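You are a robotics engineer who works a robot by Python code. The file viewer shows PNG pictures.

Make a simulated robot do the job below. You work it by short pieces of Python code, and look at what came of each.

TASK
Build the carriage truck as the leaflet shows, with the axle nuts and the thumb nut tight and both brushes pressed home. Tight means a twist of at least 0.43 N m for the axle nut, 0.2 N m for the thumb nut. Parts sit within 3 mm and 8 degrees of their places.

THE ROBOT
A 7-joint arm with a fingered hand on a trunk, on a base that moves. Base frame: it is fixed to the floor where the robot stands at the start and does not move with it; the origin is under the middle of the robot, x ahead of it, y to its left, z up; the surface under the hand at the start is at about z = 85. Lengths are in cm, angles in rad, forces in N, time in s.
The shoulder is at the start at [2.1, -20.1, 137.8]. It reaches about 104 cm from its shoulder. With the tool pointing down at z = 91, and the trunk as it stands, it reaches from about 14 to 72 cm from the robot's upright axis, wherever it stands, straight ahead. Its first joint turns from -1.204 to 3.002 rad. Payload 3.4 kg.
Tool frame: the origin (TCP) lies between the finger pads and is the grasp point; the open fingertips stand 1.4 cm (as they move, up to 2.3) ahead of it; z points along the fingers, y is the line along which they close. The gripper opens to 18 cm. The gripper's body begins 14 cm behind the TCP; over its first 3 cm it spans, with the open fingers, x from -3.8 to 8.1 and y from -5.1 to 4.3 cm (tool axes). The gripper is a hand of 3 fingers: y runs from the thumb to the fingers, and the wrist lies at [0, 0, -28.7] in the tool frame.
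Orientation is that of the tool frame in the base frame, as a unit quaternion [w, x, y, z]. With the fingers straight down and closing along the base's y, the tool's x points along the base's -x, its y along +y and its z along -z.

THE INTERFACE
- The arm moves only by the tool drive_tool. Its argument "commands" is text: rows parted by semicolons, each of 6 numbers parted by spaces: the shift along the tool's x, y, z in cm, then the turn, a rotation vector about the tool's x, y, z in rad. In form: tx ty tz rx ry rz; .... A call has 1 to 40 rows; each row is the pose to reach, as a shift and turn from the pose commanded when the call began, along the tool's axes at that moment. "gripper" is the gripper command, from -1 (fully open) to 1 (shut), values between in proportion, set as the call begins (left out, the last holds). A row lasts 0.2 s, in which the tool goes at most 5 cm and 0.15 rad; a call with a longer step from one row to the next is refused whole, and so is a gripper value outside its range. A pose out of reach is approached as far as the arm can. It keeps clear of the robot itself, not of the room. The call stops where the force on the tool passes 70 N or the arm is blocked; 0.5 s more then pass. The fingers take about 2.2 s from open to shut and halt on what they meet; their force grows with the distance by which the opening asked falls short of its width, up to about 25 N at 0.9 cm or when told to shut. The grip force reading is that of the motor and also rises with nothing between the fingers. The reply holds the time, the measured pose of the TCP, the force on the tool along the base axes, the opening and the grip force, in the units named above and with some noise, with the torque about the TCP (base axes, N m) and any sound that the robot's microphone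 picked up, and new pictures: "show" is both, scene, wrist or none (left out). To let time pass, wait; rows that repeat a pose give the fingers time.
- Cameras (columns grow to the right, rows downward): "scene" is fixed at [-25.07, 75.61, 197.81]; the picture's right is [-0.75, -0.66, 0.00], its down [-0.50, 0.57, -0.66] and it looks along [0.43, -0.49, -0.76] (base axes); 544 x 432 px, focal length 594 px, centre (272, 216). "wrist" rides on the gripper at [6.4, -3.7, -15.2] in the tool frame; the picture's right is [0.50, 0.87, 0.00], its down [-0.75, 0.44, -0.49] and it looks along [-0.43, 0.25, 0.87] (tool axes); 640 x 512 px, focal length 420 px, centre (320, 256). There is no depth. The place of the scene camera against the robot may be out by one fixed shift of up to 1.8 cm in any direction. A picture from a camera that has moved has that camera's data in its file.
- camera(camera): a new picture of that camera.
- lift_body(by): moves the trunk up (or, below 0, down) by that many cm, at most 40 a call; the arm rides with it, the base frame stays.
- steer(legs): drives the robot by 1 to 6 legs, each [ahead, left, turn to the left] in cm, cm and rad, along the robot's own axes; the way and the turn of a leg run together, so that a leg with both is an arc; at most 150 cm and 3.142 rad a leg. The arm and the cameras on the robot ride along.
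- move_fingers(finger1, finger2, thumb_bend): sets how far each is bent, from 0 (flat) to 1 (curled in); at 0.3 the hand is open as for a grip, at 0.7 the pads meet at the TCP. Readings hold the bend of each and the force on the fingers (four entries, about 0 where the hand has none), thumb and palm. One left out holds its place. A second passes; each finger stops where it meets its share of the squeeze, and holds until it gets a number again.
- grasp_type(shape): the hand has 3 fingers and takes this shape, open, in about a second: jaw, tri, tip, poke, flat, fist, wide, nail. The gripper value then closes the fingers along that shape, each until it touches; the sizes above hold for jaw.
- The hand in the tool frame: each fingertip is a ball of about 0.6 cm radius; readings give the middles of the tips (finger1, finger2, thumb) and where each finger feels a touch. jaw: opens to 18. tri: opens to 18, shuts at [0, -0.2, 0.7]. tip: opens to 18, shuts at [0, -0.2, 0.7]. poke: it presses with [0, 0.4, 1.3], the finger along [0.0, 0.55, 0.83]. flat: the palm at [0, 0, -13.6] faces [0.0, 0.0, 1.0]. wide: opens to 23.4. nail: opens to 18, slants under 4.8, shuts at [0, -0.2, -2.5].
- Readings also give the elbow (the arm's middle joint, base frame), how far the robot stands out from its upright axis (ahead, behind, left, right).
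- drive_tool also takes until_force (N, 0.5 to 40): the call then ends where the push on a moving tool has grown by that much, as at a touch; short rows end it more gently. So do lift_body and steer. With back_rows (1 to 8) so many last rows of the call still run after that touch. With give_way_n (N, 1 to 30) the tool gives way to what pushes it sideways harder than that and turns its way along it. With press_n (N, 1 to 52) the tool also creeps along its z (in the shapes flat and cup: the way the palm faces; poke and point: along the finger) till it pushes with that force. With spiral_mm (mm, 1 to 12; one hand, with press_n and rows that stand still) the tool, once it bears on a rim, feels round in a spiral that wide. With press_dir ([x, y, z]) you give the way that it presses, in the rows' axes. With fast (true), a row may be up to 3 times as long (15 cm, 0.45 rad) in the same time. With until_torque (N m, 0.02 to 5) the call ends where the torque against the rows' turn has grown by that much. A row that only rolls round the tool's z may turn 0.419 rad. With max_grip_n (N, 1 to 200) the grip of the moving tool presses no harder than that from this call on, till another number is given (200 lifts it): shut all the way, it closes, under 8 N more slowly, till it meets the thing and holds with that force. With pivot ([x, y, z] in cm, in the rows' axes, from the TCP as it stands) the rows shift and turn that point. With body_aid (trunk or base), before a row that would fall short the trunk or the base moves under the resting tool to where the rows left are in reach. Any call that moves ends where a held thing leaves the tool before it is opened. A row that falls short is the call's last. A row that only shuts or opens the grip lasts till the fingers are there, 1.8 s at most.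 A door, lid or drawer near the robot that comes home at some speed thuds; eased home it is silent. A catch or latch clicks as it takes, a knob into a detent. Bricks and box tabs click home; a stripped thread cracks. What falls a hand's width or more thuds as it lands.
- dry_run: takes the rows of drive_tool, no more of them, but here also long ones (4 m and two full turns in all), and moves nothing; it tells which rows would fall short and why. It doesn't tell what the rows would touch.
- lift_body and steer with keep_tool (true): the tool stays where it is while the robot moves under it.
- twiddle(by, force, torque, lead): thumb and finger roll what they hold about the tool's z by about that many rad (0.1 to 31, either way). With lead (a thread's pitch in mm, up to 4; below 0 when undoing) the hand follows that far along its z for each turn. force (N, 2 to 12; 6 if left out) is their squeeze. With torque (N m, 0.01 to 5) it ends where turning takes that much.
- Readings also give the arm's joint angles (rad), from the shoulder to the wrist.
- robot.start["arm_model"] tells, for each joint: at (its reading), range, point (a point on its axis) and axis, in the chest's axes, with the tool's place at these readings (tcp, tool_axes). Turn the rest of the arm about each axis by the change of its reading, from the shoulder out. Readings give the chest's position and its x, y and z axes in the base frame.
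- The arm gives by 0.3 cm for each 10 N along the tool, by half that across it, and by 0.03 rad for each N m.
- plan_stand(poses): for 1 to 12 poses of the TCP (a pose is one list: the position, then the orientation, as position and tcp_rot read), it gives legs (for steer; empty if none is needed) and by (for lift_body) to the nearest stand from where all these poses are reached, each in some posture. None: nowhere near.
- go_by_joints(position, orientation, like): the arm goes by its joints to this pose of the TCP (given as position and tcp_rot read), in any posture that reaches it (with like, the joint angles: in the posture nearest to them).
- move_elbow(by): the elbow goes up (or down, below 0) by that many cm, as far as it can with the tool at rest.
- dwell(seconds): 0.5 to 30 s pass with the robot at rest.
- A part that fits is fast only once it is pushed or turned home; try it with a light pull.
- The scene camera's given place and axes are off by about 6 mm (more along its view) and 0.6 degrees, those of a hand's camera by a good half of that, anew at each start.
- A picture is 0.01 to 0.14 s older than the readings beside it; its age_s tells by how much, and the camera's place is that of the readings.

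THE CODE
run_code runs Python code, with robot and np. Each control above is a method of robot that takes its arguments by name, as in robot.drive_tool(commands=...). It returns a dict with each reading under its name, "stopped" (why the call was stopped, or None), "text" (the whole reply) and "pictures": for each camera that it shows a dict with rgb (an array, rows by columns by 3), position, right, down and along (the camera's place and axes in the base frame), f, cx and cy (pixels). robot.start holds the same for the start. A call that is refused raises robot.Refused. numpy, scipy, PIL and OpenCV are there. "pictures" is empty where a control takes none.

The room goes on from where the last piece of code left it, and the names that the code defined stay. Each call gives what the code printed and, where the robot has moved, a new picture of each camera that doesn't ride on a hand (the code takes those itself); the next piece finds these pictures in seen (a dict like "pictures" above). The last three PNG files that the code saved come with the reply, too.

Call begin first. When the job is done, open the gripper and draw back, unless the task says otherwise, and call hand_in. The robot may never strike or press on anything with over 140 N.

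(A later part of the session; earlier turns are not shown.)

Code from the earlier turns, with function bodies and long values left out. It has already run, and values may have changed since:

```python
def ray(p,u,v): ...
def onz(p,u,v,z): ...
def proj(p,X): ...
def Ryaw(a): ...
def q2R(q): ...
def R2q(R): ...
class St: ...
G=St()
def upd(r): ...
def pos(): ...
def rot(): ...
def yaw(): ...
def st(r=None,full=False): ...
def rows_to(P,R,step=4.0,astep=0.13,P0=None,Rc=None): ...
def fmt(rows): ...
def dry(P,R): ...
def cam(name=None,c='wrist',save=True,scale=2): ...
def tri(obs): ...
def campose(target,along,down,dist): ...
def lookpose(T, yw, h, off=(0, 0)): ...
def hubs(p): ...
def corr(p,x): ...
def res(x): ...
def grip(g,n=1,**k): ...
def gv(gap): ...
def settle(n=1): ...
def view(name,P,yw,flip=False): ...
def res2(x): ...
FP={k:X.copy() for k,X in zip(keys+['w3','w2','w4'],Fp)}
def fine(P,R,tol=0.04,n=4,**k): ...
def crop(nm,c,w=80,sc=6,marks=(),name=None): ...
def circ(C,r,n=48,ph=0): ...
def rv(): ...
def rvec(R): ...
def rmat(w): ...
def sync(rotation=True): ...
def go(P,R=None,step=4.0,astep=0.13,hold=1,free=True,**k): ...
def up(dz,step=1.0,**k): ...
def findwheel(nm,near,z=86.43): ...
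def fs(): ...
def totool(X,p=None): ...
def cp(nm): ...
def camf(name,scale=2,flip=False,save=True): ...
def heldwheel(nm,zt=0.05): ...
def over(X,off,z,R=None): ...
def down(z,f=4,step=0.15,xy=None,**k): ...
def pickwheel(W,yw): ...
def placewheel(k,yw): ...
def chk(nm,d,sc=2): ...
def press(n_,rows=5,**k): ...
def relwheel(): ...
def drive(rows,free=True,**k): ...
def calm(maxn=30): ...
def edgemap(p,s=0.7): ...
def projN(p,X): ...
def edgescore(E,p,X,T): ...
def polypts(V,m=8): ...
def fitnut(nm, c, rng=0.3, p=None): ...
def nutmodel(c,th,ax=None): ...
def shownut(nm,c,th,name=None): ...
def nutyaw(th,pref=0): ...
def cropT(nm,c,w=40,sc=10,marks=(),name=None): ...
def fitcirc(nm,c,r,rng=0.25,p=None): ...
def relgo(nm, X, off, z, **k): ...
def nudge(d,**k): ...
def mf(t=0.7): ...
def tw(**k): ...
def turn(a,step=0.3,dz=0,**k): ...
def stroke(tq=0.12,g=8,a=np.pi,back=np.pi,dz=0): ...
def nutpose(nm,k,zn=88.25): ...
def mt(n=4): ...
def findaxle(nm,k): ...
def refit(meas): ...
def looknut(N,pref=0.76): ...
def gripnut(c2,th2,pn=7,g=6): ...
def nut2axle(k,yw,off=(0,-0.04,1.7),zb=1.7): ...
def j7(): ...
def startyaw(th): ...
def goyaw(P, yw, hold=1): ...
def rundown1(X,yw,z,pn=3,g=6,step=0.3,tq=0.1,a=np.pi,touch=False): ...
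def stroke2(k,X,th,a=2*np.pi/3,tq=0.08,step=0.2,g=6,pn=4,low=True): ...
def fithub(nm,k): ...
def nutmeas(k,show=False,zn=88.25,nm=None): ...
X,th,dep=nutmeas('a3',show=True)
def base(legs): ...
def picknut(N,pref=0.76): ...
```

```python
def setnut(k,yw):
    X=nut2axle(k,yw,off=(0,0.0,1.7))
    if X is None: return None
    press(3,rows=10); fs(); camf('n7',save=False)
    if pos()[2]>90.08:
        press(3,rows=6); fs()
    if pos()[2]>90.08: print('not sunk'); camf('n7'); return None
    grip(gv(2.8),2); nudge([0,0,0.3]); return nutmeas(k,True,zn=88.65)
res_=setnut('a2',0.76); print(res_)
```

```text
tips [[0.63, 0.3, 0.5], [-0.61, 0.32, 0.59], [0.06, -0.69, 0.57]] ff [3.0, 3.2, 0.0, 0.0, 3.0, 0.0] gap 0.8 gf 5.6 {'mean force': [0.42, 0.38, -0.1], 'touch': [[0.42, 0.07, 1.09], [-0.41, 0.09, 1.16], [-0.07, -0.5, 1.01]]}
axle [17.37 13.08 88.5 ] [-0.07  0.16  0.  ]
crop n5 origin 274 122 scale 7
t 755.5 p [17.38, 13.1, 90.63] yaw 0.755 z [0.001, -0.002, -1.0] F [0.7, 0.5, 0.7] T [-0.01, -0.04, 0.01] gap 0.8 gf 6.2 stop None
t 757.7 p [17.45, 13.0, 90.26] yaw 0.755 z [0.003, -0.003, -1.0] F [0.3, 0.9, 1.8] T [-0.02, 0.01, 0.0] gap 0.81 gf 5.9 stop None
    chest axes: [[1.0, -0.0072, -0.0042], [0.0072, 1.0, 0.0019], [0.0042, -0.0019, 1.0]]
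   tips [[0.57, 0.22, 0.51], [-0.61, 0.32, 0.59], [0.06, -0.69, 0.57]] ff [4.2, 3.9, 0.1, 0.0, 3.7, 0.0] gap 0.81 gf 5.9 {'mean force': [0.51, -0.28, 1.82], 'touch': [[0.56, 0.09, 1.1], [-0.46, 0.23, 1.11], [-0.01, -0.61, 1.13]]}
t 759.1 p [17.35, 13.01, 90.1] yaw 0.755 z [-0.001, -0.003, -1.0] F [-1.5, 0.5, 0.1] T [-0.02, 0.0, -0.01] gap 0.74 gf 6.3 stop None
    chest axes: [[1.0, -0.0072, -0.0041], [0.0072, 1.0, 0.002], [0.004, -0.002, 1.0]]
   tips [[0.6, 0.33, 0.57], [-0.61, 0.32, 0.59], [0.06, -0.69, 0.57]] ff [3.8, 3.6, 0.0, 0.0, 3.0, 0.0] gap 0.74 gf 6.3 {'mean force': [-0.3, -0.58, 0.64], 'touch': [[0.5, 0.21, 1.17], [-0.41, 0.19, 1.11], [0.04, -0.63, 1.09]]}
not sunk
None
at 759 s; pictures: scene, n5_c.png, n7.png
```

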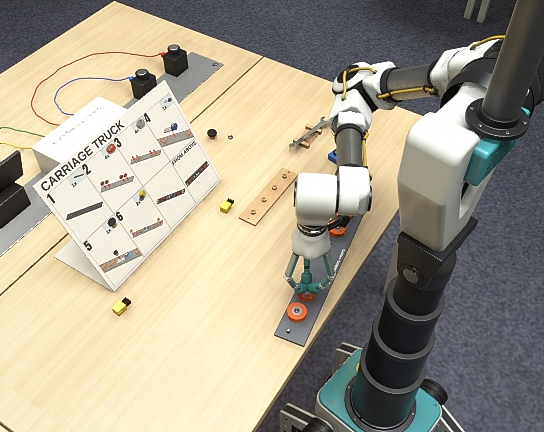

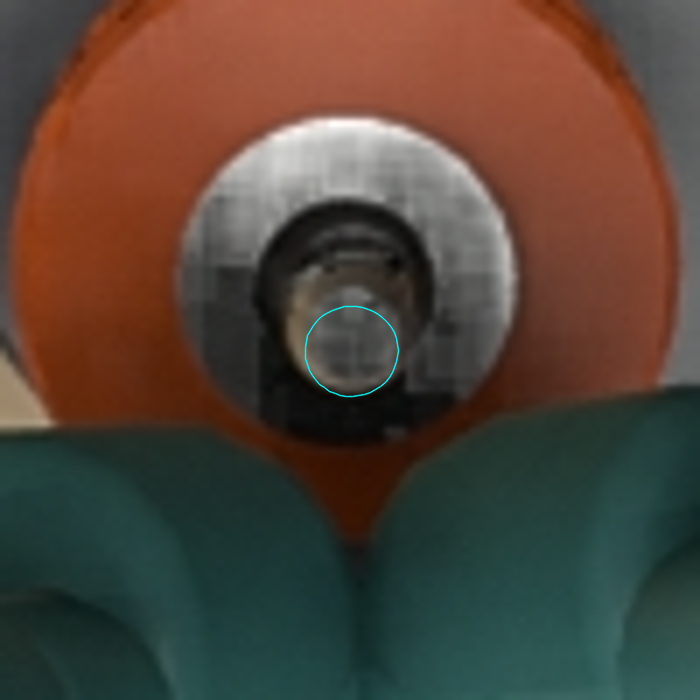

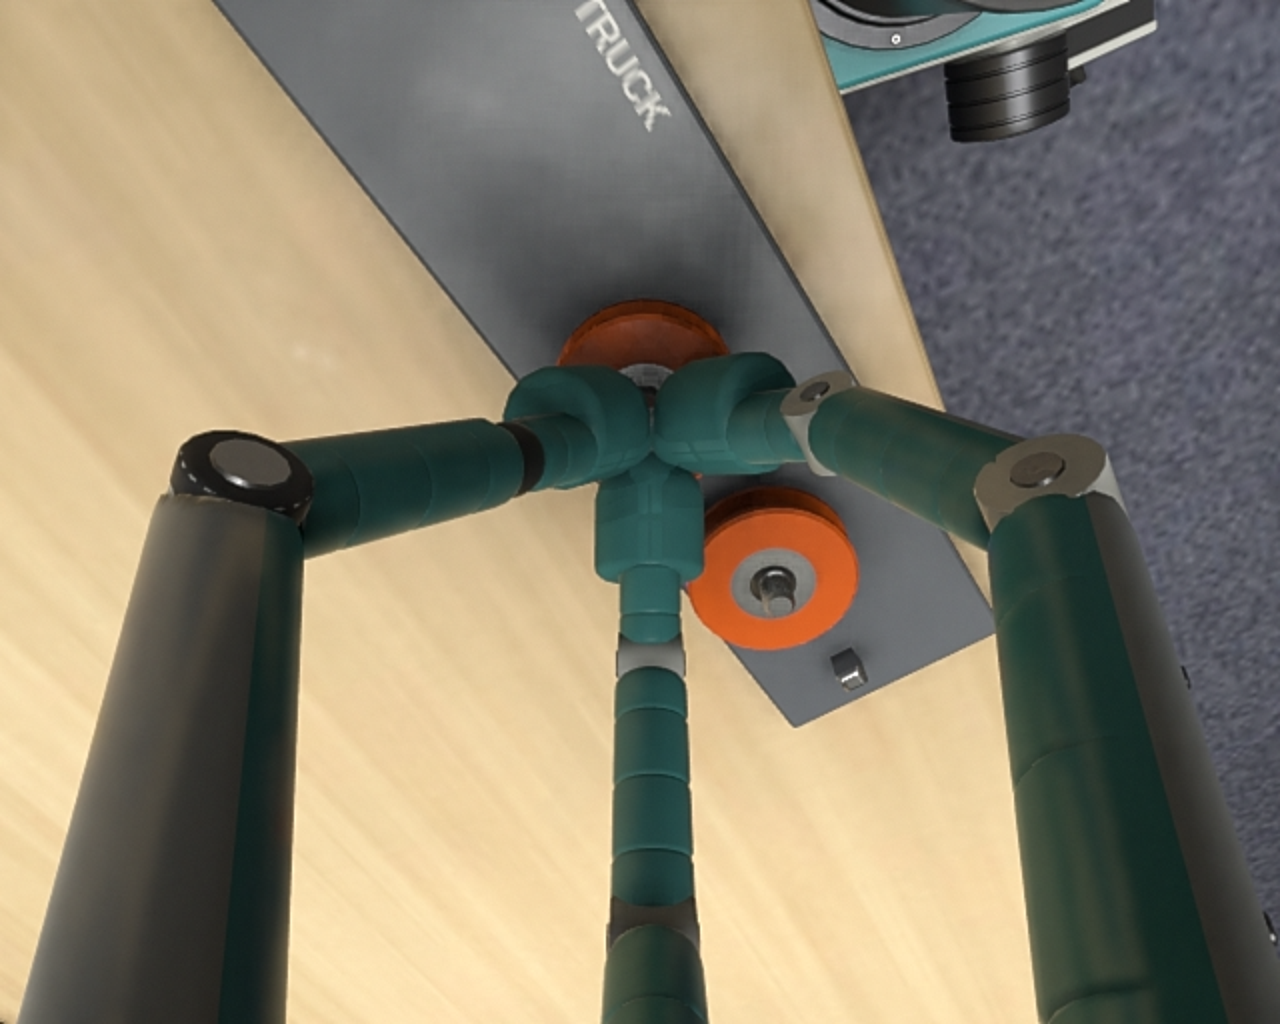

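```python
for i in range(3):
    press(3,rows=8); fs()
    if pos()[2]<89.97 or G.r['finger_gap']<0.6: break
camf('n7')
```

```text
t 760.9 p [17.3, 12.89, 89.96] yaw 0.758 z [-0.001, -0.003, -1.0] F [-0.7, 0.3, 3.7] T [0.01, 0.01, -0.02] gap 0.74 gf 6.4 stop None
    chest axes: [[1.0, -0.0072, -0.0038], [0.0072, 1.0, 0.0021], [0.0038, -0.0021, 1.0]]
   tips [[0.6, 0.33, 0.57], [-0.61, 0.32, 0.59], [0.06, -0.69, 0.57]] ff [4.9, 3.8, 0.0, 0.0, 3.5, 0.0] gap 0.74 gf 6.4 {'mean force': [-1.13, -0.81, 3.03], 'touch': [[0.6, 0.18, 1.25], [-0.36, 0.15, 1.16], [0.16, -0.54, 1.1]]}
at 761 s; pictures: scene, n7.png
```

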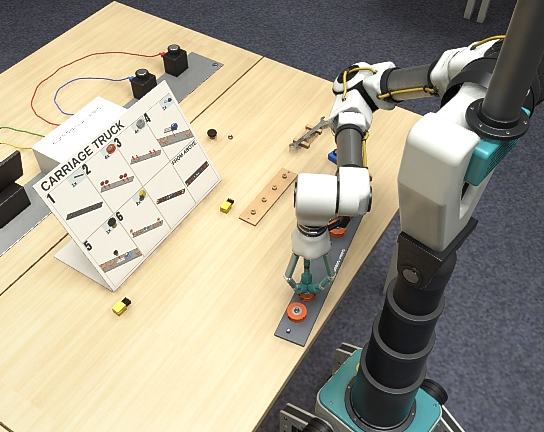

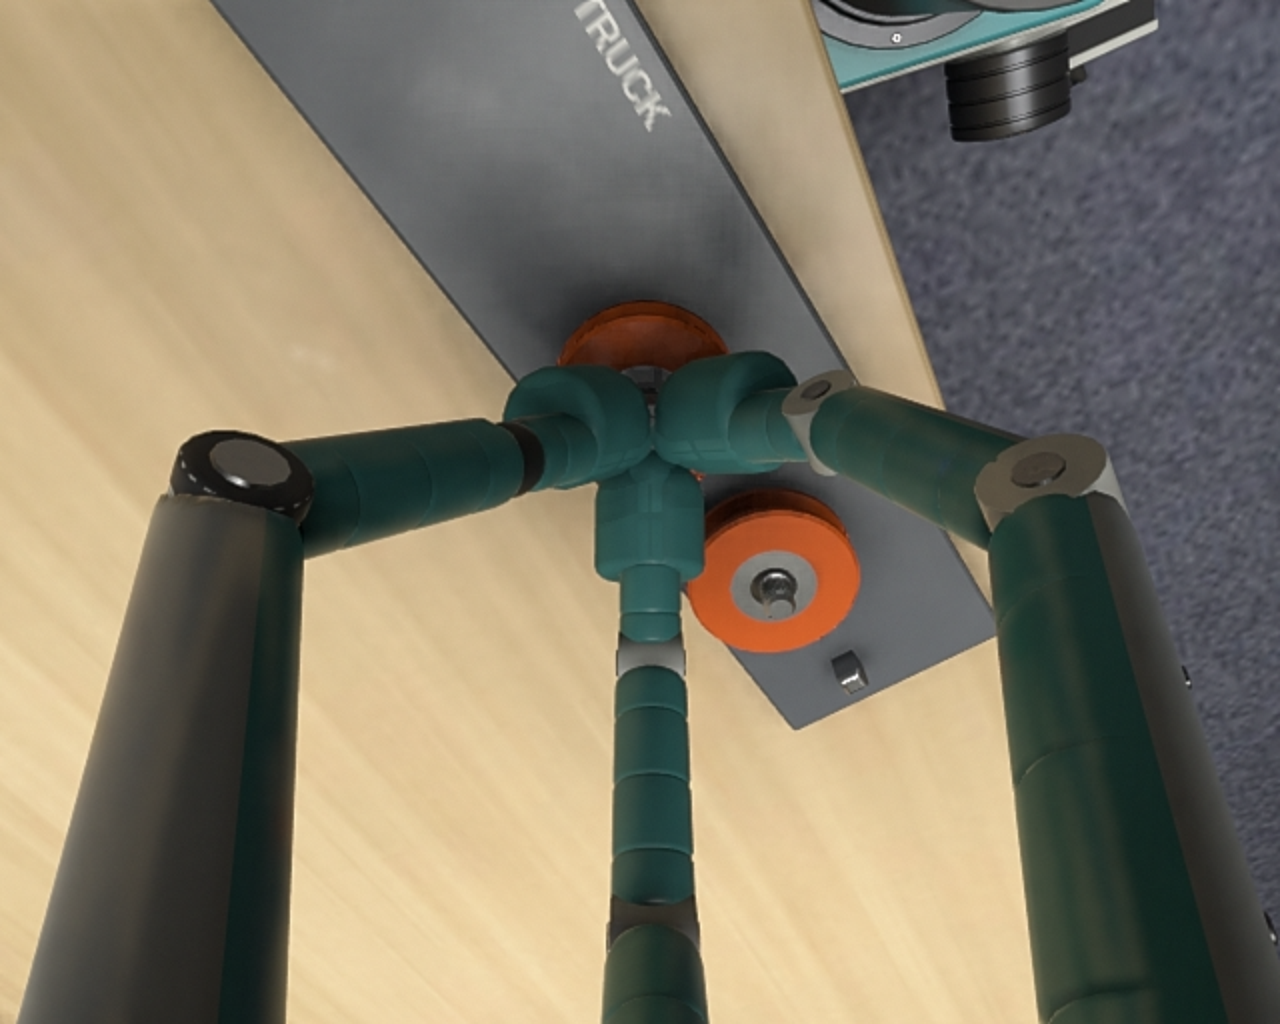

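```python
grip(gv(2.8),2); nudge([0,0,0.3]); X,th,_=nutmeas('a2',True,zn=88.65); camf('n9')
```

```text
hub [17.35 13.06 87.57] nut [17.32 13.09 88.65] th 11.9 score 8.2
crop n9 origin 285 174 scale 9
at 764 s; pictures: scene, n9_c.png, n9.png
```

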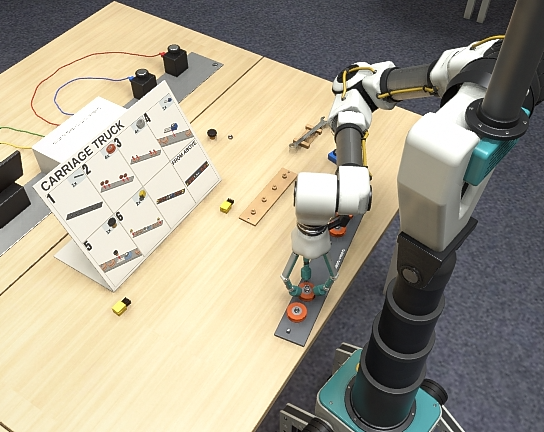

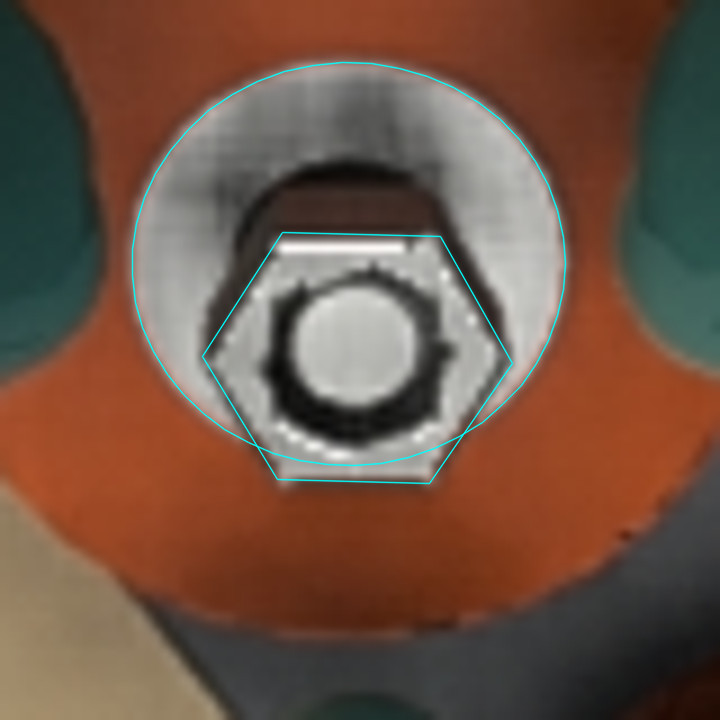

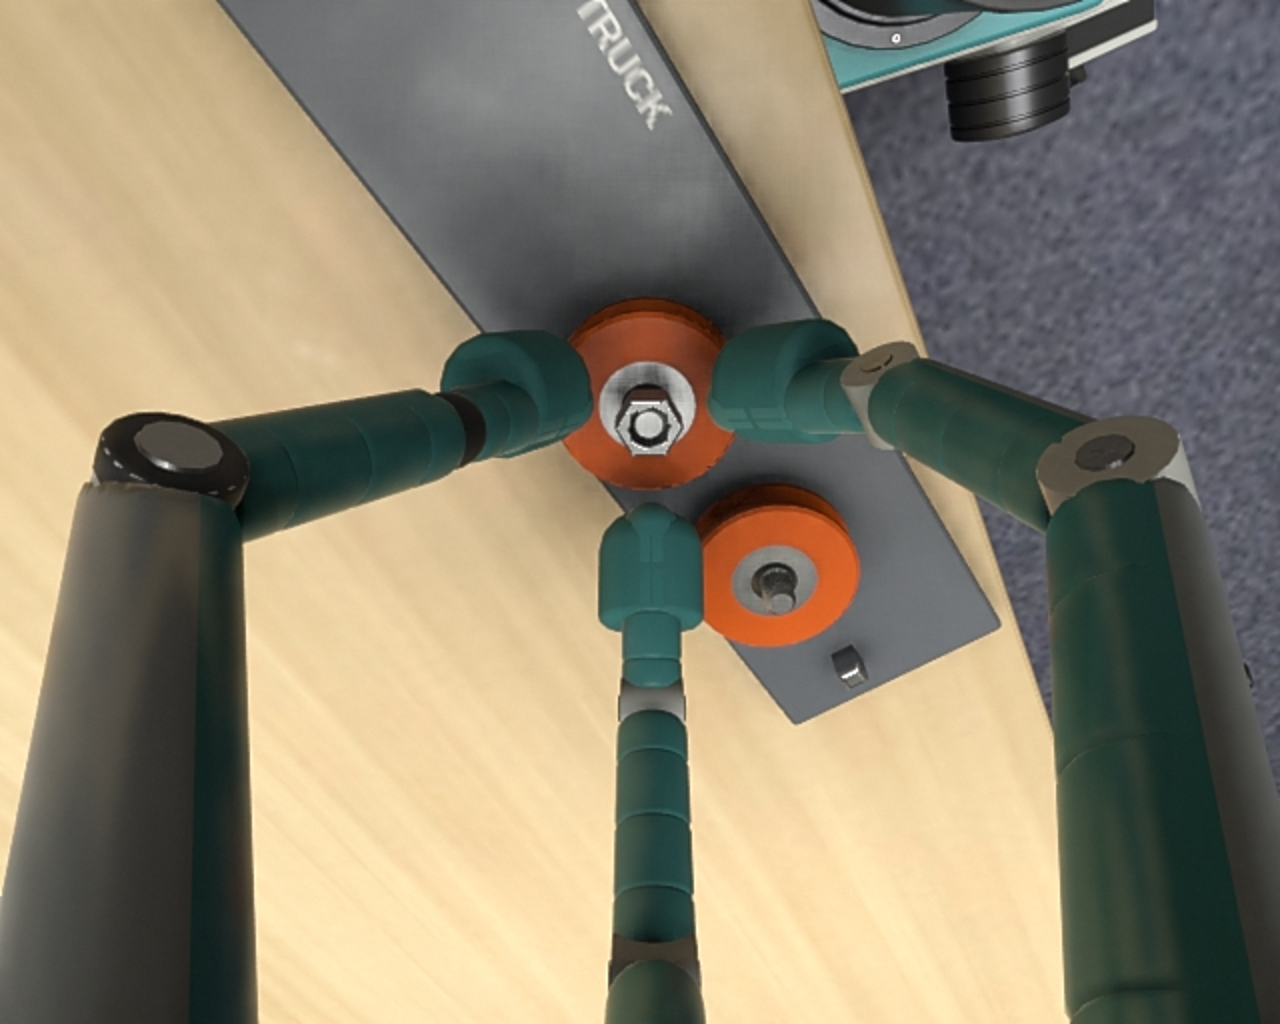

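```python
def rundown(k,X,th,tot=0,n=12):
    for i in range(n):
        late=tot>13
        d,s=stroke2(k,X,th,a=2.618,tq=0.065 if late else 0.09,step=0.13 if late else 0.25,g=8 if late else 6,pn=4 if late else 3,low=tot>9)
        if d is None: break
        tot+=d; th0=th; X,th,_=nutmeas(k,show=True,zn=max(88.25,88.65-tot/6.283*0.125))
        e=(np.degrees(th-th0+d)+30)%60-30; print('  total %.1f lag %.0f'%(tot,e))
        if s or abs(e)>18: break
    return X,th,tot
X,th,tot=rundown('a2',X,th)
```

```text
turned 2.62 gap 0.89 1.09 z 88.93 88.95 [0.2  0.08 2.49] [0.8, -3.4, 3.7] [-0.02, -0.01, 0.06] None
  hub [17.38 12.94 87.57] nut [17.39 12.95 88.6 ] th 44.0 score 6.3
crop n9 origin 280 186 scale 9
  total 2.6 lag 2
turned 2.62 gap 1.52 1.66 z 88.98 88.78 [-0.23 -0.09  0.26] [2.8, -0.8, 2.2] [-0.04, -0.05, 0.05] None
  hub [17.33 12.91 87.57] nut [17.35 12.93 88.55] th 18.1 score 7.7
crop n9 origin 283 190 scale 9
  total 5.2 lag 4
turned 2.62 gap 1.22 1.22 z 88.94 89.01 [ 0.04  0.23 -0.08] [0.4, -1.9, 5.4] [-0.04, -0.02, 0.04] None
  hub [17.44 12.95 87.57] nut [17.48 12.94 88.49] th 48.0 score 7.2
crop n9 origin 284 184 scale 9
  total 7.9 lag 0
turned 2.62 gap 1.0 1.01 z 88.96 88.95 [ 0.5  -0.22  0.29] [-0.6, -3.4, 5.0] [-0.05, 0.04, 0.03] None
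  hub [17.31 12.91 87.57] nut [17.38 12.88 88.44] th 21.1 score 7.0
crop n9 origin 283 181 scale 9
  total 10.5 lag 3
turned 2.62 gap 1.79 1.78 z 88.79 88.8 [-1.12 -0.22  4.75] [1.6, 1.4, 2.5] [-0.01, -0.01, 0.01] None
  hub [17.3  12.96 87.57] nut [17.38 12.96 88.39] th 51.3 score 6.9
crop n9 origin 283 181 scale 9
  total 13.1 lag 0
turned 2.62 gap 1.17 1.18 z 88.91 88.9 [-0.33 -0.34  4.02] [-0.2, -0.8, 4.1] [0.0, 0.02, 0.08] None
  hub [17.35 12.92 87.57] nut [17.42 12.87 88.34] th 23.1 score 6.7
crop n9 origin 285 181 scale 9
  total 15.7 lag 2
turned 2.61 gap 0.91 0.94 z 88.94 88.8 [ 0.25 -1.12  5.17] [-5.1, -1.5, 5.0] [0.01, 0.08, 0.05] None
  hub [17.41 12.96 87.57] nut [17.48 12.93 88.29] th 53.2 score 7.0
crop n9 origin 286 177 scale 9
  total 18.3 lag -0
turned 2.62 gap 0.89 1.03 z 88.79 88.87 [-0.65 -0.24  4.46] [-3.1, -3.4, 3.9] [-0.04, 0.07, 0.04] None
  hub [17.35 12.92 87.57] nut [17.42 12.87 88.25] th 21.9 score 6.0
crop n9 origin 283 176 scale 9
  total 21.0 lag -1
turned 2.61 gap 0.75 0.82 z 88.93 88.93 [-0.24  0.27  4.9 ] [-1.6, -2.9, 2.6] [-0.1, 0.07, 0.04] None
  hub [17.41 12.85 87.57] nut [17.4  12.89 88.25] th 56.5 score 6.1
crop n9 origin 284 177 scale 9
  total 23.6 lag 4
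turned 1.57 gap 1.03 1.02 z 88.85 88.97 [ 0.37 -0.78  4.53] [1.6, -0.8, -0.6] [0.01, -0.04, 0.13] stopped in row 14: the torque grew by the amount asked; the commanded pose is now the measured one
  hub [17.34 12.93 87.57] nut [17.4  12.94 88.25] th 33.5 score 6.2
crop n9 origin 284 177 scale 9
  total 25.1 lag 7
at 891 s; pictures: scene, n9_c.png
```

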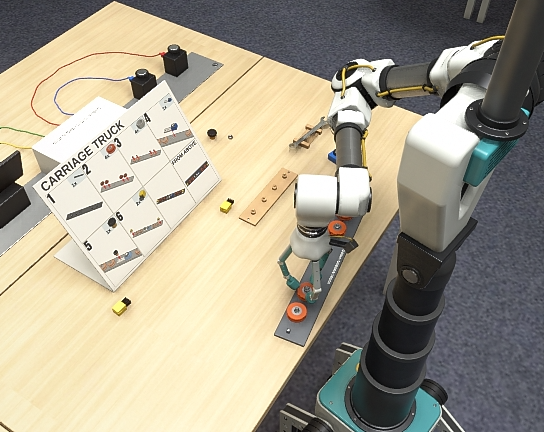

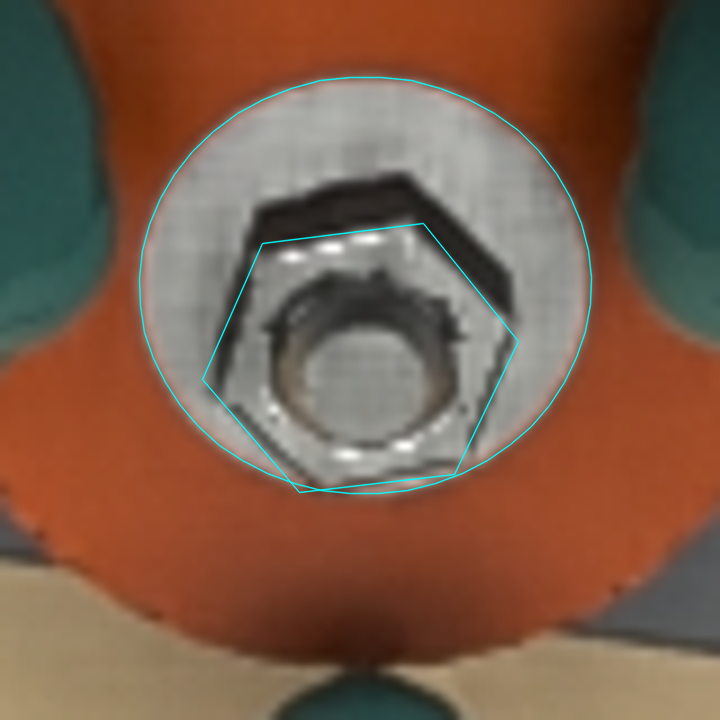

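```python
up(3,step=1.5); goyaw([G.cP[0],G.cP[1],93],0.3); go([30,8,97],0.3); go([50,-16,97],0.0); go([62,-15,95],0.0,gripper=gv(7)); settle(); camf('t0'); st(); print(G.r['joint angles'])
c,th,sc=fitnut('t0',[66.8,-13.8,85.72],rng=0.6); print(c,sc)
```

```text
t 899.9 p [61.78, -15.14, 94.83] yaw 0.000 z [-0.004, 0.002, -1.0] F [0.0, -0.6, 0.6] T [0.0, -0.01, 0.0] gap 6.93 gf 0.1 stop None
[1.356, 0.565, -1.593, 1.464, 1.4, -1.414, -0.663]
[ 67.03 -14.22  85.72] 7.140255108841593
at 900 s; pictures: scene, t0.png
```

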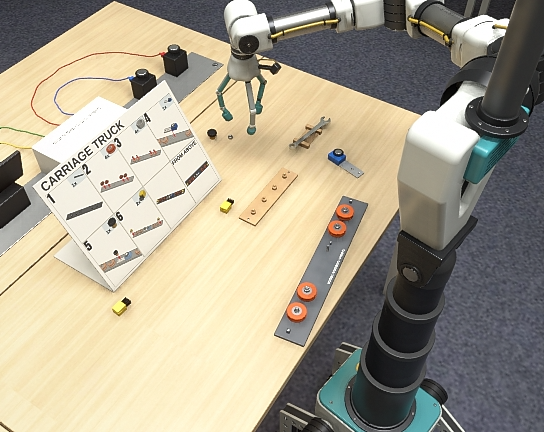

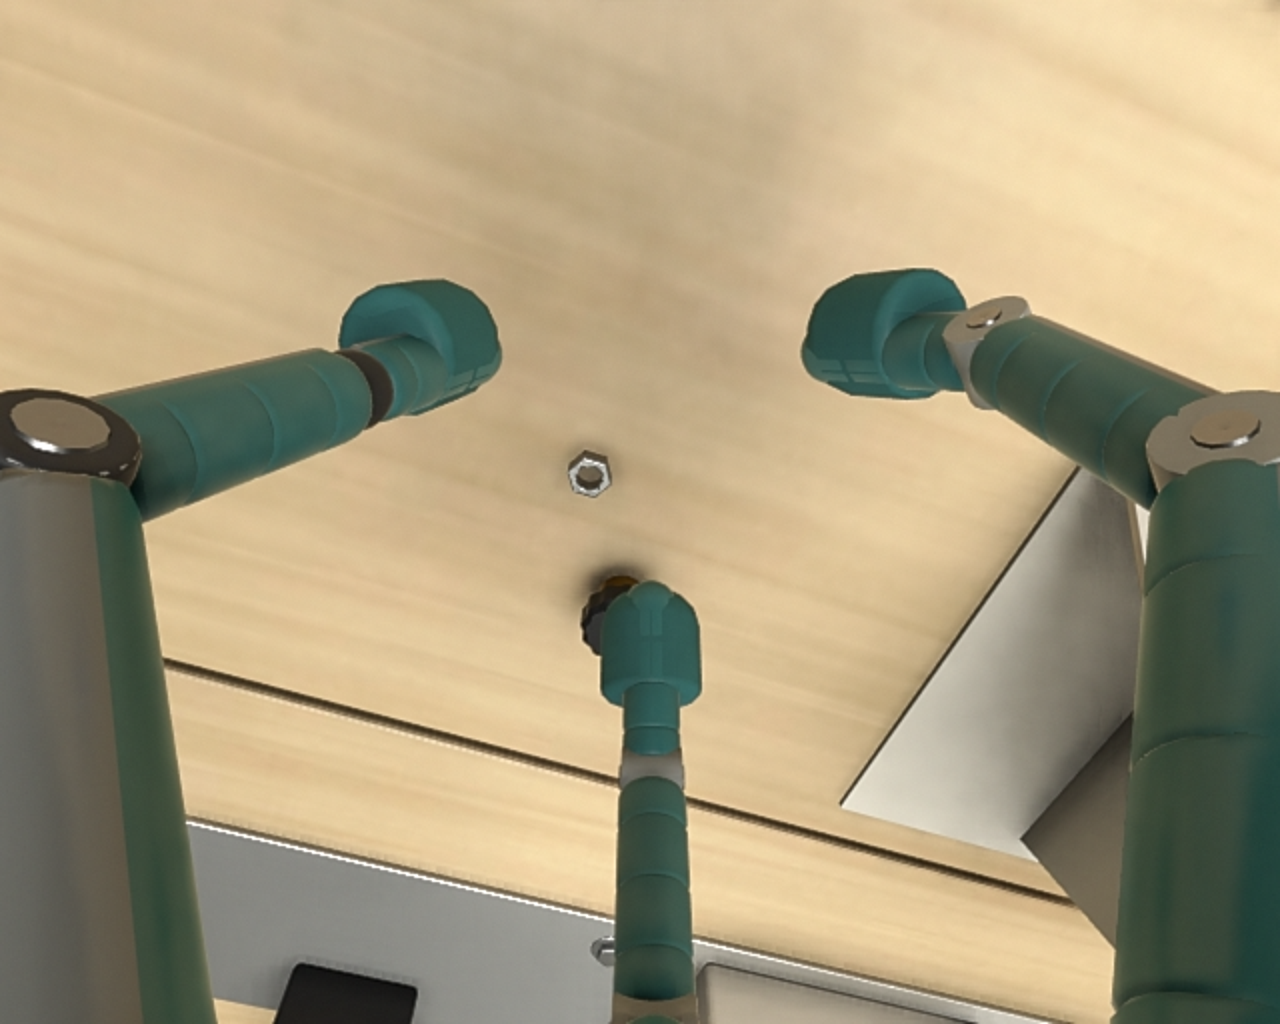

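```python
ok=picknut([67.03,-14.22],pref=-0.82); print(ok)
```

```text
[ 67.15 -14.15  85.72] 9.90063151599933 5.818642028937963
[ 67.13 -14.2   85.72] 9.898158742092416 6.146868978936577
crop n1 origin 282 174 scale 9
STOPPED stopped in row 10: the force on the tool changed by as much as was asked; the commanded pose now lies on the row's line, as far along as the tool got
t 910.0 p [67.17, -14.29, 86.3] yaw -0.352 z [0.002, -0.0, -1.0] F [0.1, 0.5, 1.5] T [0.04, 0.01, -0.02] gap 2.68 gf 0.0 stop stopped in row 10: the force on the tool changed by as much as was asked; the commanded pose now lies on the row's line, as far along as the tool got
t 911.4 p [67.21, -14.26, 86.3] yaw -0.354 z [0.004, -0.001, -1.0] F [2.0, 0.7, 5.6] T [0.03, -0.03, -0.03] gap 2.63 gf 0.0 stop None
    chest axes: [[1.0, -0.0072, -0.0052], [0.0073, 1.0, 0.0029], [0.0052, -0.0029, 1.0]]
   tips [[1.66, 0.85, 0.71], [-1.59, 0.97, 0.67], [-0.04, -1.97, 0.69]] ff [2.3, 3.5, 0.0, 0.1, 0.0, 0.1] gap 2.63 gf 0.0 {'mean force': [0.3, 0.22, 4.85], 'touch': [[1.66, 0.94, 1.36], [-1.59, 1.0, 1.54], None]}
t 913.0 p [67.18, -14.28, 86.28] yaw -0.352 z [0.004, -0.001, -1.0] F [0.0, 0.0, 4.8] T [0.02, 0.0, -0.01] gap 1.0 gf 6.0 stop None
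   tips [[1.06, 0.58, 0.66], [-1.01, 0.54, 0.73], [0.02, -0.8, 0.6]] ff [6.1, 7.2, 0.1, 0.0, 5.2, 0.1] gap 1.0 gf 6.0 {'mean force': [-0.24, 0.21, 5.92], 'touch': [[0.76, 0.37, 0.73], [-0.63, 0.35, 1.0], [-0.01, -0.44, 0.84]]}
t 915.8 p [67.21, -14.29, 88.16] yaw -0.350 z [-0.0, -0.002, -1.0] F [0.2, -0.3, -0.4] T [0.01, -0.03, 0.05] gap 0.69 gf 6.0 stop None
   tips [[0.65, 0.37, 0.56], [-0.61, 0.4, 0.62], [0.02, -0.51, 0.56]] ff [3.7, 3.2, 0.0, 0.0, 3.8, 0.0] gap 0.69 gf 6.0 {'mean force': [0.08, -0.09, -0.25], 'touch': [[0.62, 0.09, 1.19], [-0.56, 0.15, 1.06], [0.02, -0.52, 0.98]]}
crop _t origin 285 183 scale 10
crop _t origin 285 183 scale 10
False
at 916 s; pictures: scene, n1_c.png, n3_c.png, n4_c.png
```

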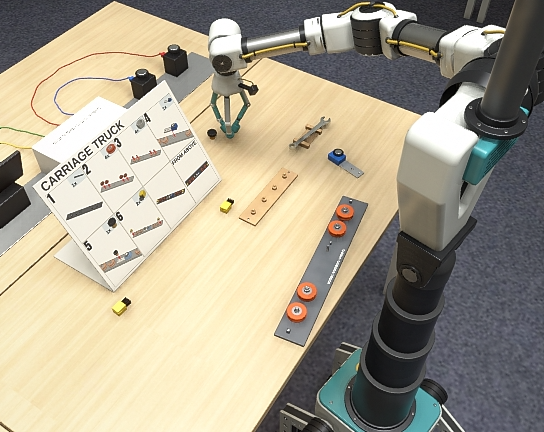

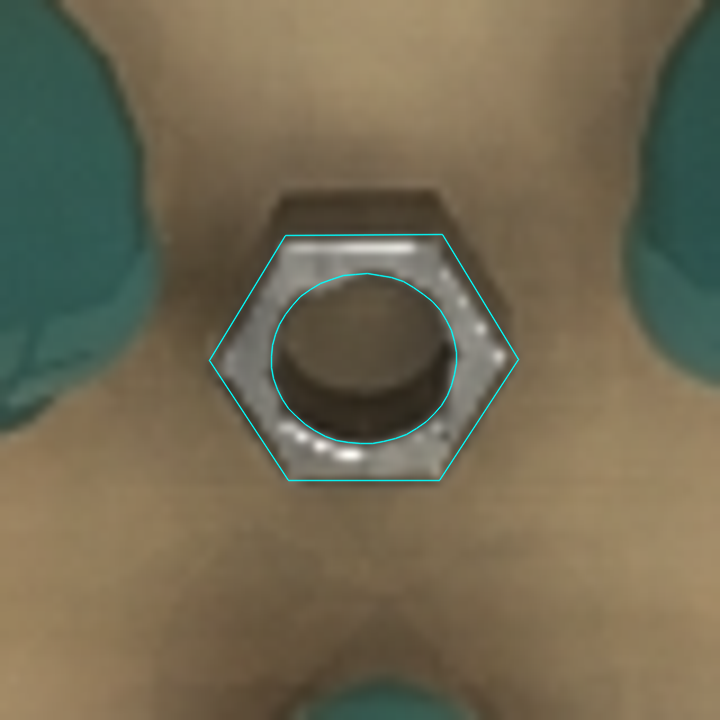

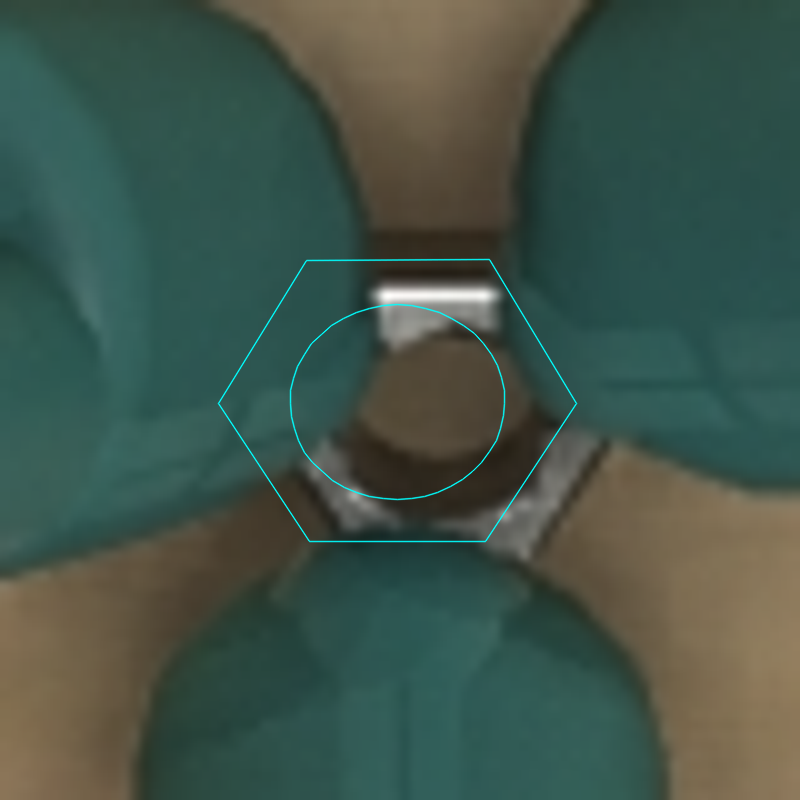

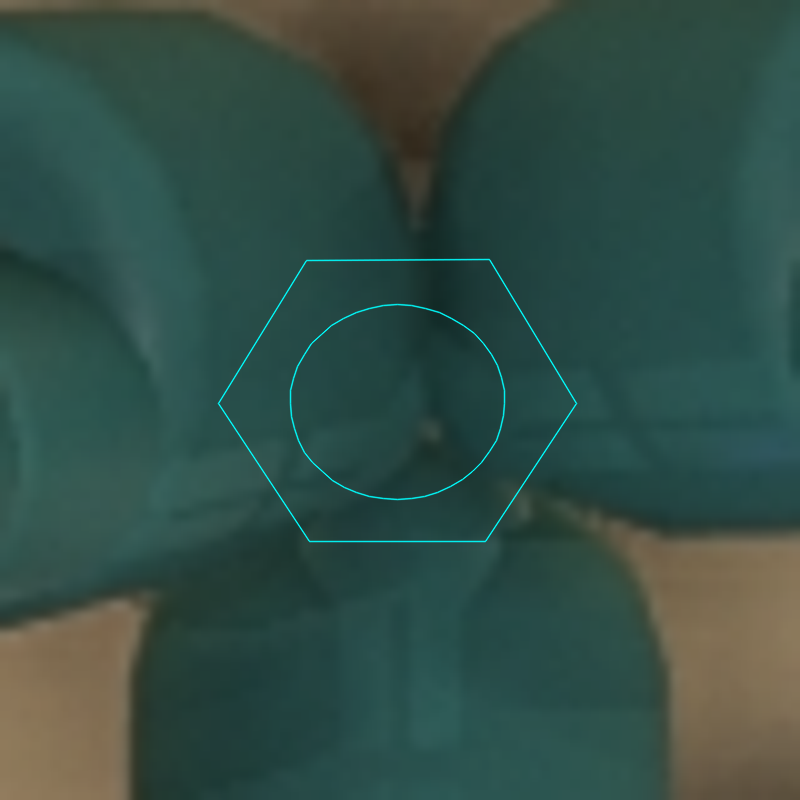

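```python
go([G.cP[0],G.cP[1],92.5],None,step=1.5); go([52,-12,93],0.0,step=3); go([30,10,92.5],0.76,step=3); fs()
k='a1'; yw=0.76; h=np.array([np.cos(yw+0.53),np.sin(yw+0.53),0]); P=FP[k]+h*1.6; P[2]=92; go(P,yw,step=3); P[2]=91; go(P,yw,step=1); settle(); fs(); camf('n5',save=False)
H=fithub('n5',k); X=fitcirc('n5',[H[0],H[1],88.5],0.29,rng=0.09)[0]; print(H,X); crop('n5',X,w=40,sc=9,marks=[circ(X,0.29),circ(H,1.1)])
```

```text
tips [[0.61, 0.35, 0.61], [-0.61, 0.4, 0.62], [0.02, -0.51, 0.56]] ff [3.4, 3.4, 0.0, 0.1, 3.7, 0.1] gap 0.68 gf 5.7 {'touch': [[0.67, 0.06, 1.26], [-0.63, 0.09, 1.13], [-0.01, -0.5, 1.0]]}
   tips [[0.61, 0.35, 0.61], [-0.61, 0.4, 0.62], [0.02, -0.51, 0.56]] ff [3.4, 3.4, 0.0, 0.1, 3.6, 0.1] gap 0.68 gf 6.6 {'mean force': [-0.09, 0.34, 0.06], 'touch': [[0.64, 0.04, 1.09], [-0.59, 0.2, 1.15], [-0.03, -0.51, 1.02]]}
[15.54 18.53 87.57] [15.56 18.58 88.5 ]
crop n5 origin 286 131 scale 9
at 925 s; pictures: scene, n5_c.png
```

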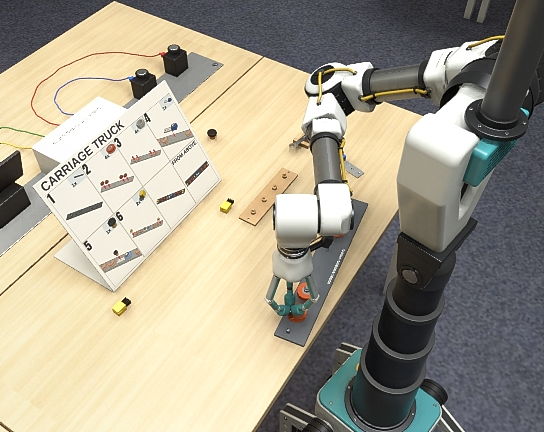

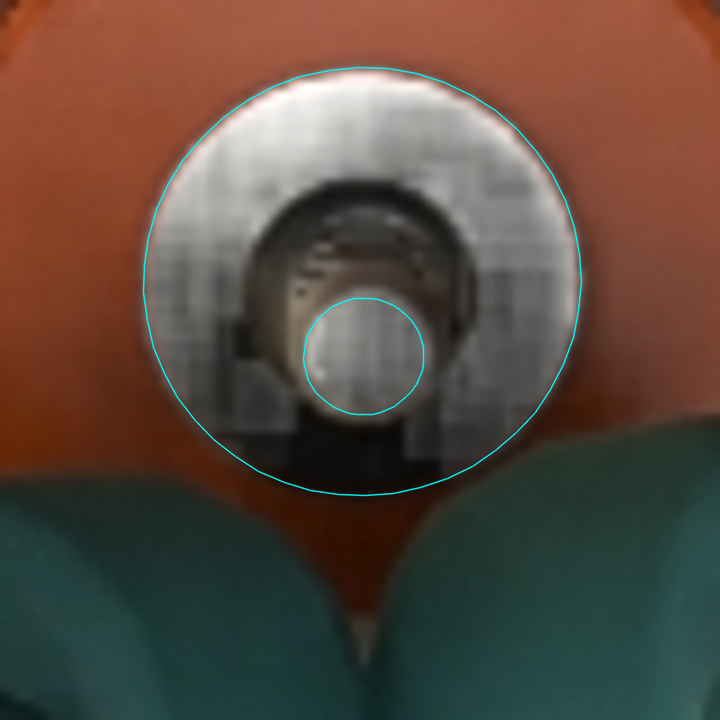

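```python
X=np.r_[(X[:2]+H[:2])/2,88.5]
relgo('n5',X,(0.04,0.03,1.7),90.65,step=0.6); st()
for i in range(4):
    press(3,rows=8); fs()
    if (pos()[2]<90.0 and G.r['mean force'][2]>1.5) or G.r['finger_gap']<0.5: break
if pos()[2]<90.03:
    grip(gv(2.8),2); nudge([0,0,0.3]); X,th,_=nutmeas('a1',True,zn=88.65)
camf('n9')
```

```text
t 926.0 p [15.71, 18.38, 90.66] yaw 0.767 z [-0.004, -0.001, -1.0] F [-0.4, -0.1, -0.2] T [-0.01, 0.03, 0.01] gap 0.68 gf 6.0 stop None
t 928.2 p [15.63, 18.51, 89.94] yaw 0.764 z [-0.004, 0.0, -1.0] F [-0.3, -1.2, 1.9] T [-0.01, -0.01, 0.01] gap 0.77 gf 3.0 stop None
    chest axes: [[1.0, -0.0072, -0.0041], [0.0072, 1.0, 0.0015], [0.0041, -0.0016, 1.0]]
   tips [[0.61, 0.35, 0.61], [-0.51, 0.29, 0.54], [0.02, -0.51, 0.56]] ff [2.1, 0.0, 0.1, 0.0, 0.0, 0.0] gap 0.77 gf 3.0 {'mean force': [-0.03, -0.51, 0.17], 'touch': [[0.35, 0.24, 0.89], None, None]}
t 929.4 p [15.49, 18.59, 90.06] yaw 0.764 z [-0.004, 0.0, -1.0] F [-0.3, -0.1, 2.0] T [0.03, -0.01, -0.02] gap 0.37 gf 3.5 stop stopped in row 4: the held thing left the tool; the commanded pose is now the measured one
    
   tips [[0.57, 0.22, 0.65], [-0.38, 0.2, 0.56], [-0.01, -0.64, 0.65]] ff [0.1, 0.0, 0.1, 0.0, 0.0, 0.1] gap 0.37 gf 3.5 {'mean force': [-0.01, -0.95, 3.92]}
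at 929 s; pictures: scene, n9.png
```

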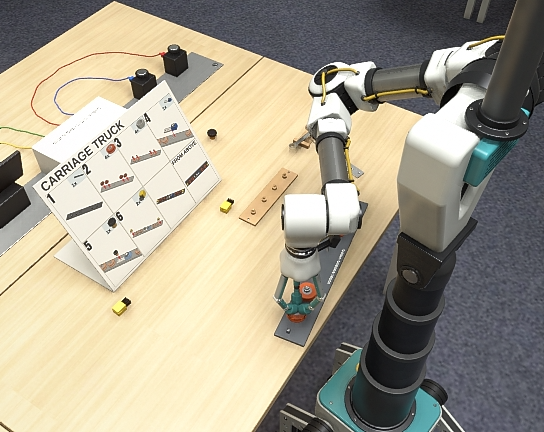

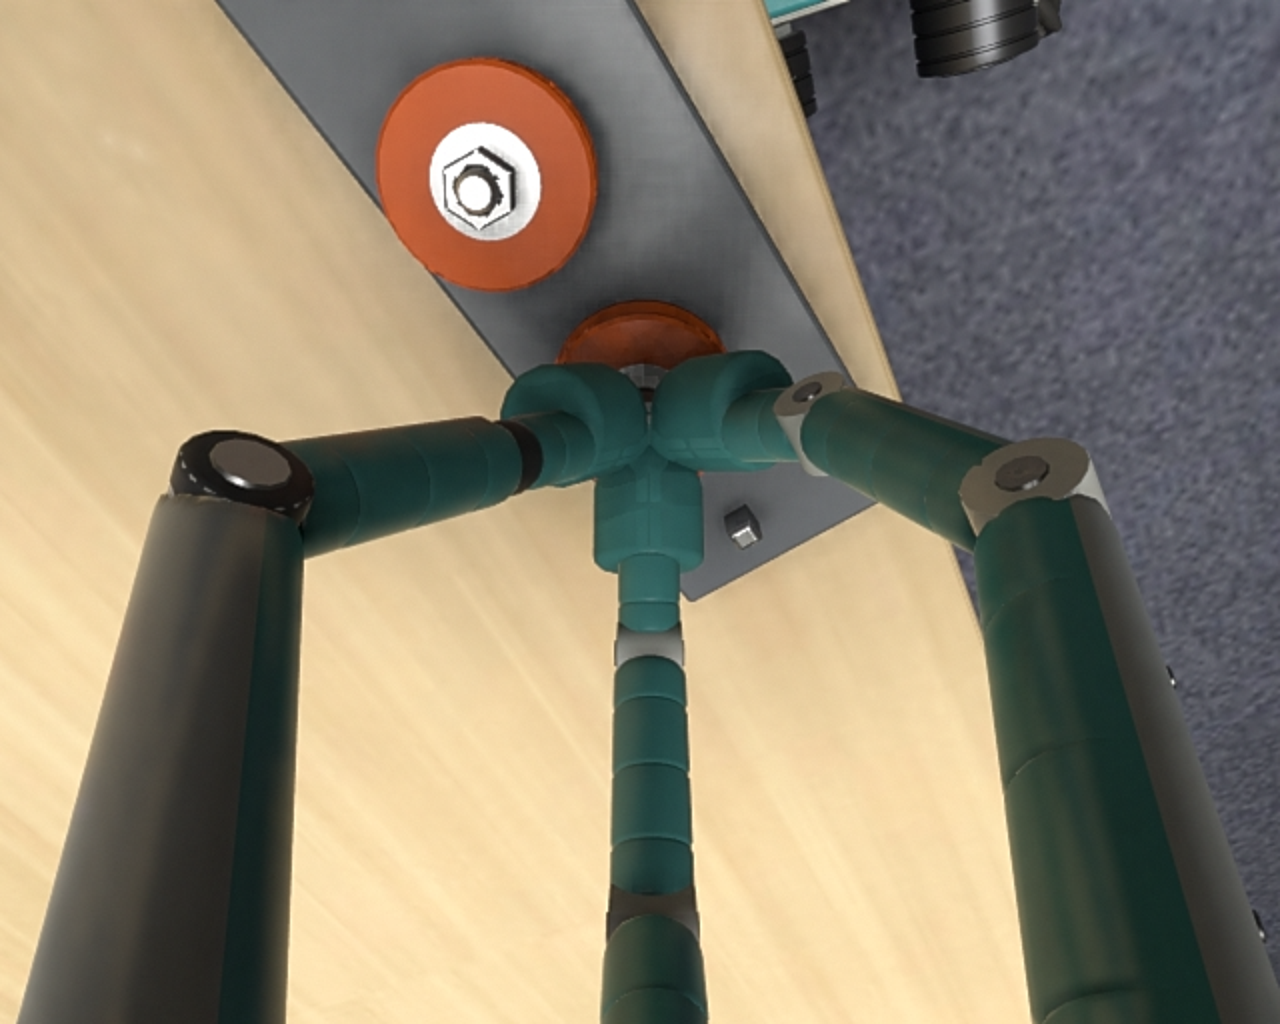

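```python
grip(gv(2.8),2); nudge([0,0,0.3]); X,th,_=nutmeas('a1',True,zn=88.65)
import shutil; shutil.copy('n9_c.png','first.png')
```

```text
hub [15.62 18.53 87.57] nut [15.61 18.53 88.65] th 17.6 score 8.2
crop n9 origin 284 173 scale 9
at 932 s; pictures: scene, n9_c.png, first.png
```

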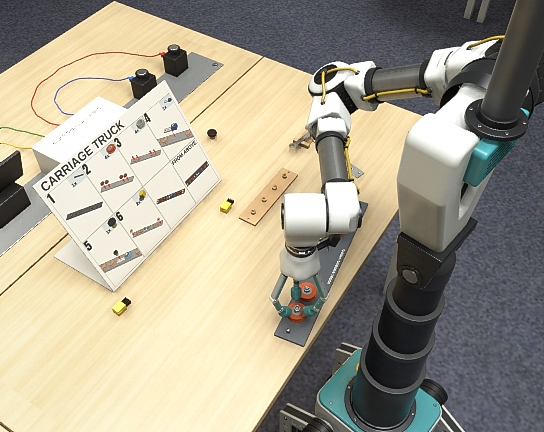

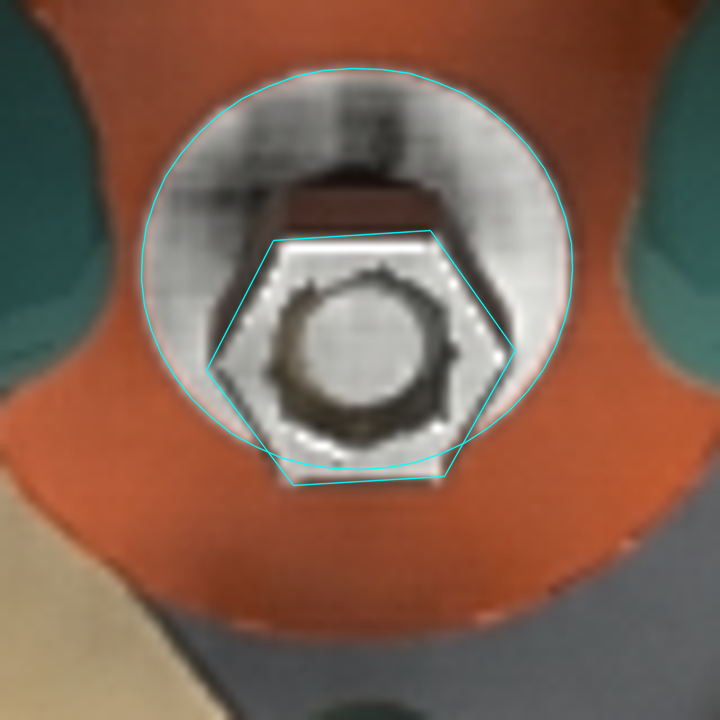

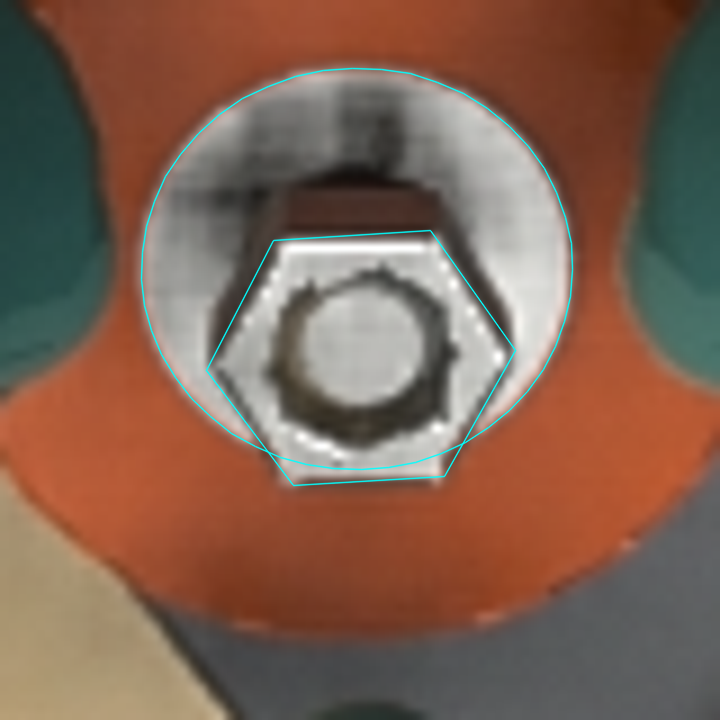

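```python
X,th,tot=rundown('a1',X,np.radians(15))
```

```text
turned 2.62 gap 1.11 1.23 z 88.94 88.9 [-0.28 -0.2   0.44] [1.1, -1.6, 1.5] [0.06, -0.03, 0.06] None
  hub [15.52 18.43 87.57] nut [15.6  18.45 88.6 ] th 50.3 score 7.2
crop n9 origin 285 183 scale 9
  total 2.6 lag 6
turned 2.62 gap 0.96 0.97 z 88.95 88.93 [ 0.78 -0.12  1.02] [2.8, -0.1, 3.3] [-0.04, -0.04, 0.05] None
  hub [15.57 18.46 87.57] nut [15.64 18.44 88.55] th 19.0 score 6.8
crop n9 origin 284 187 scale 9
  total 5.2 lag -1
turned 2.62 gap 0.87 0.98 z 88.98 89.0 [0.85 0.67 0.75] [4.0, -1.2, 3.4] [-0.01, -0.07, 0.05] None
  hub [15.72 18.42 87.57] nut [15.75 18.45 88.49] th 50.0 score 6.9
crop n9 origin 285 187 scale 9
  total 7.9 lag 1
STOPPED stopped in row 2: the held thing left the tool; the commanded pose is now the measured one
turned 2.62 gap 0.77 0.75 z 89.0 89.06 [ 0.72 -0.04  5.11] [-0.8, -0.1, 2.9] [0.03, -0.02, 0.01] None
  hub [15.56 18.52 87.57] nut [15.62 18.5  88.44] th 27.0 score 6.9
crop n9 origin 285 182 scale 9
  total 10.5 lag 7
poor grip 0.74
at 986 s; pictures: scene, n9_c.png
```

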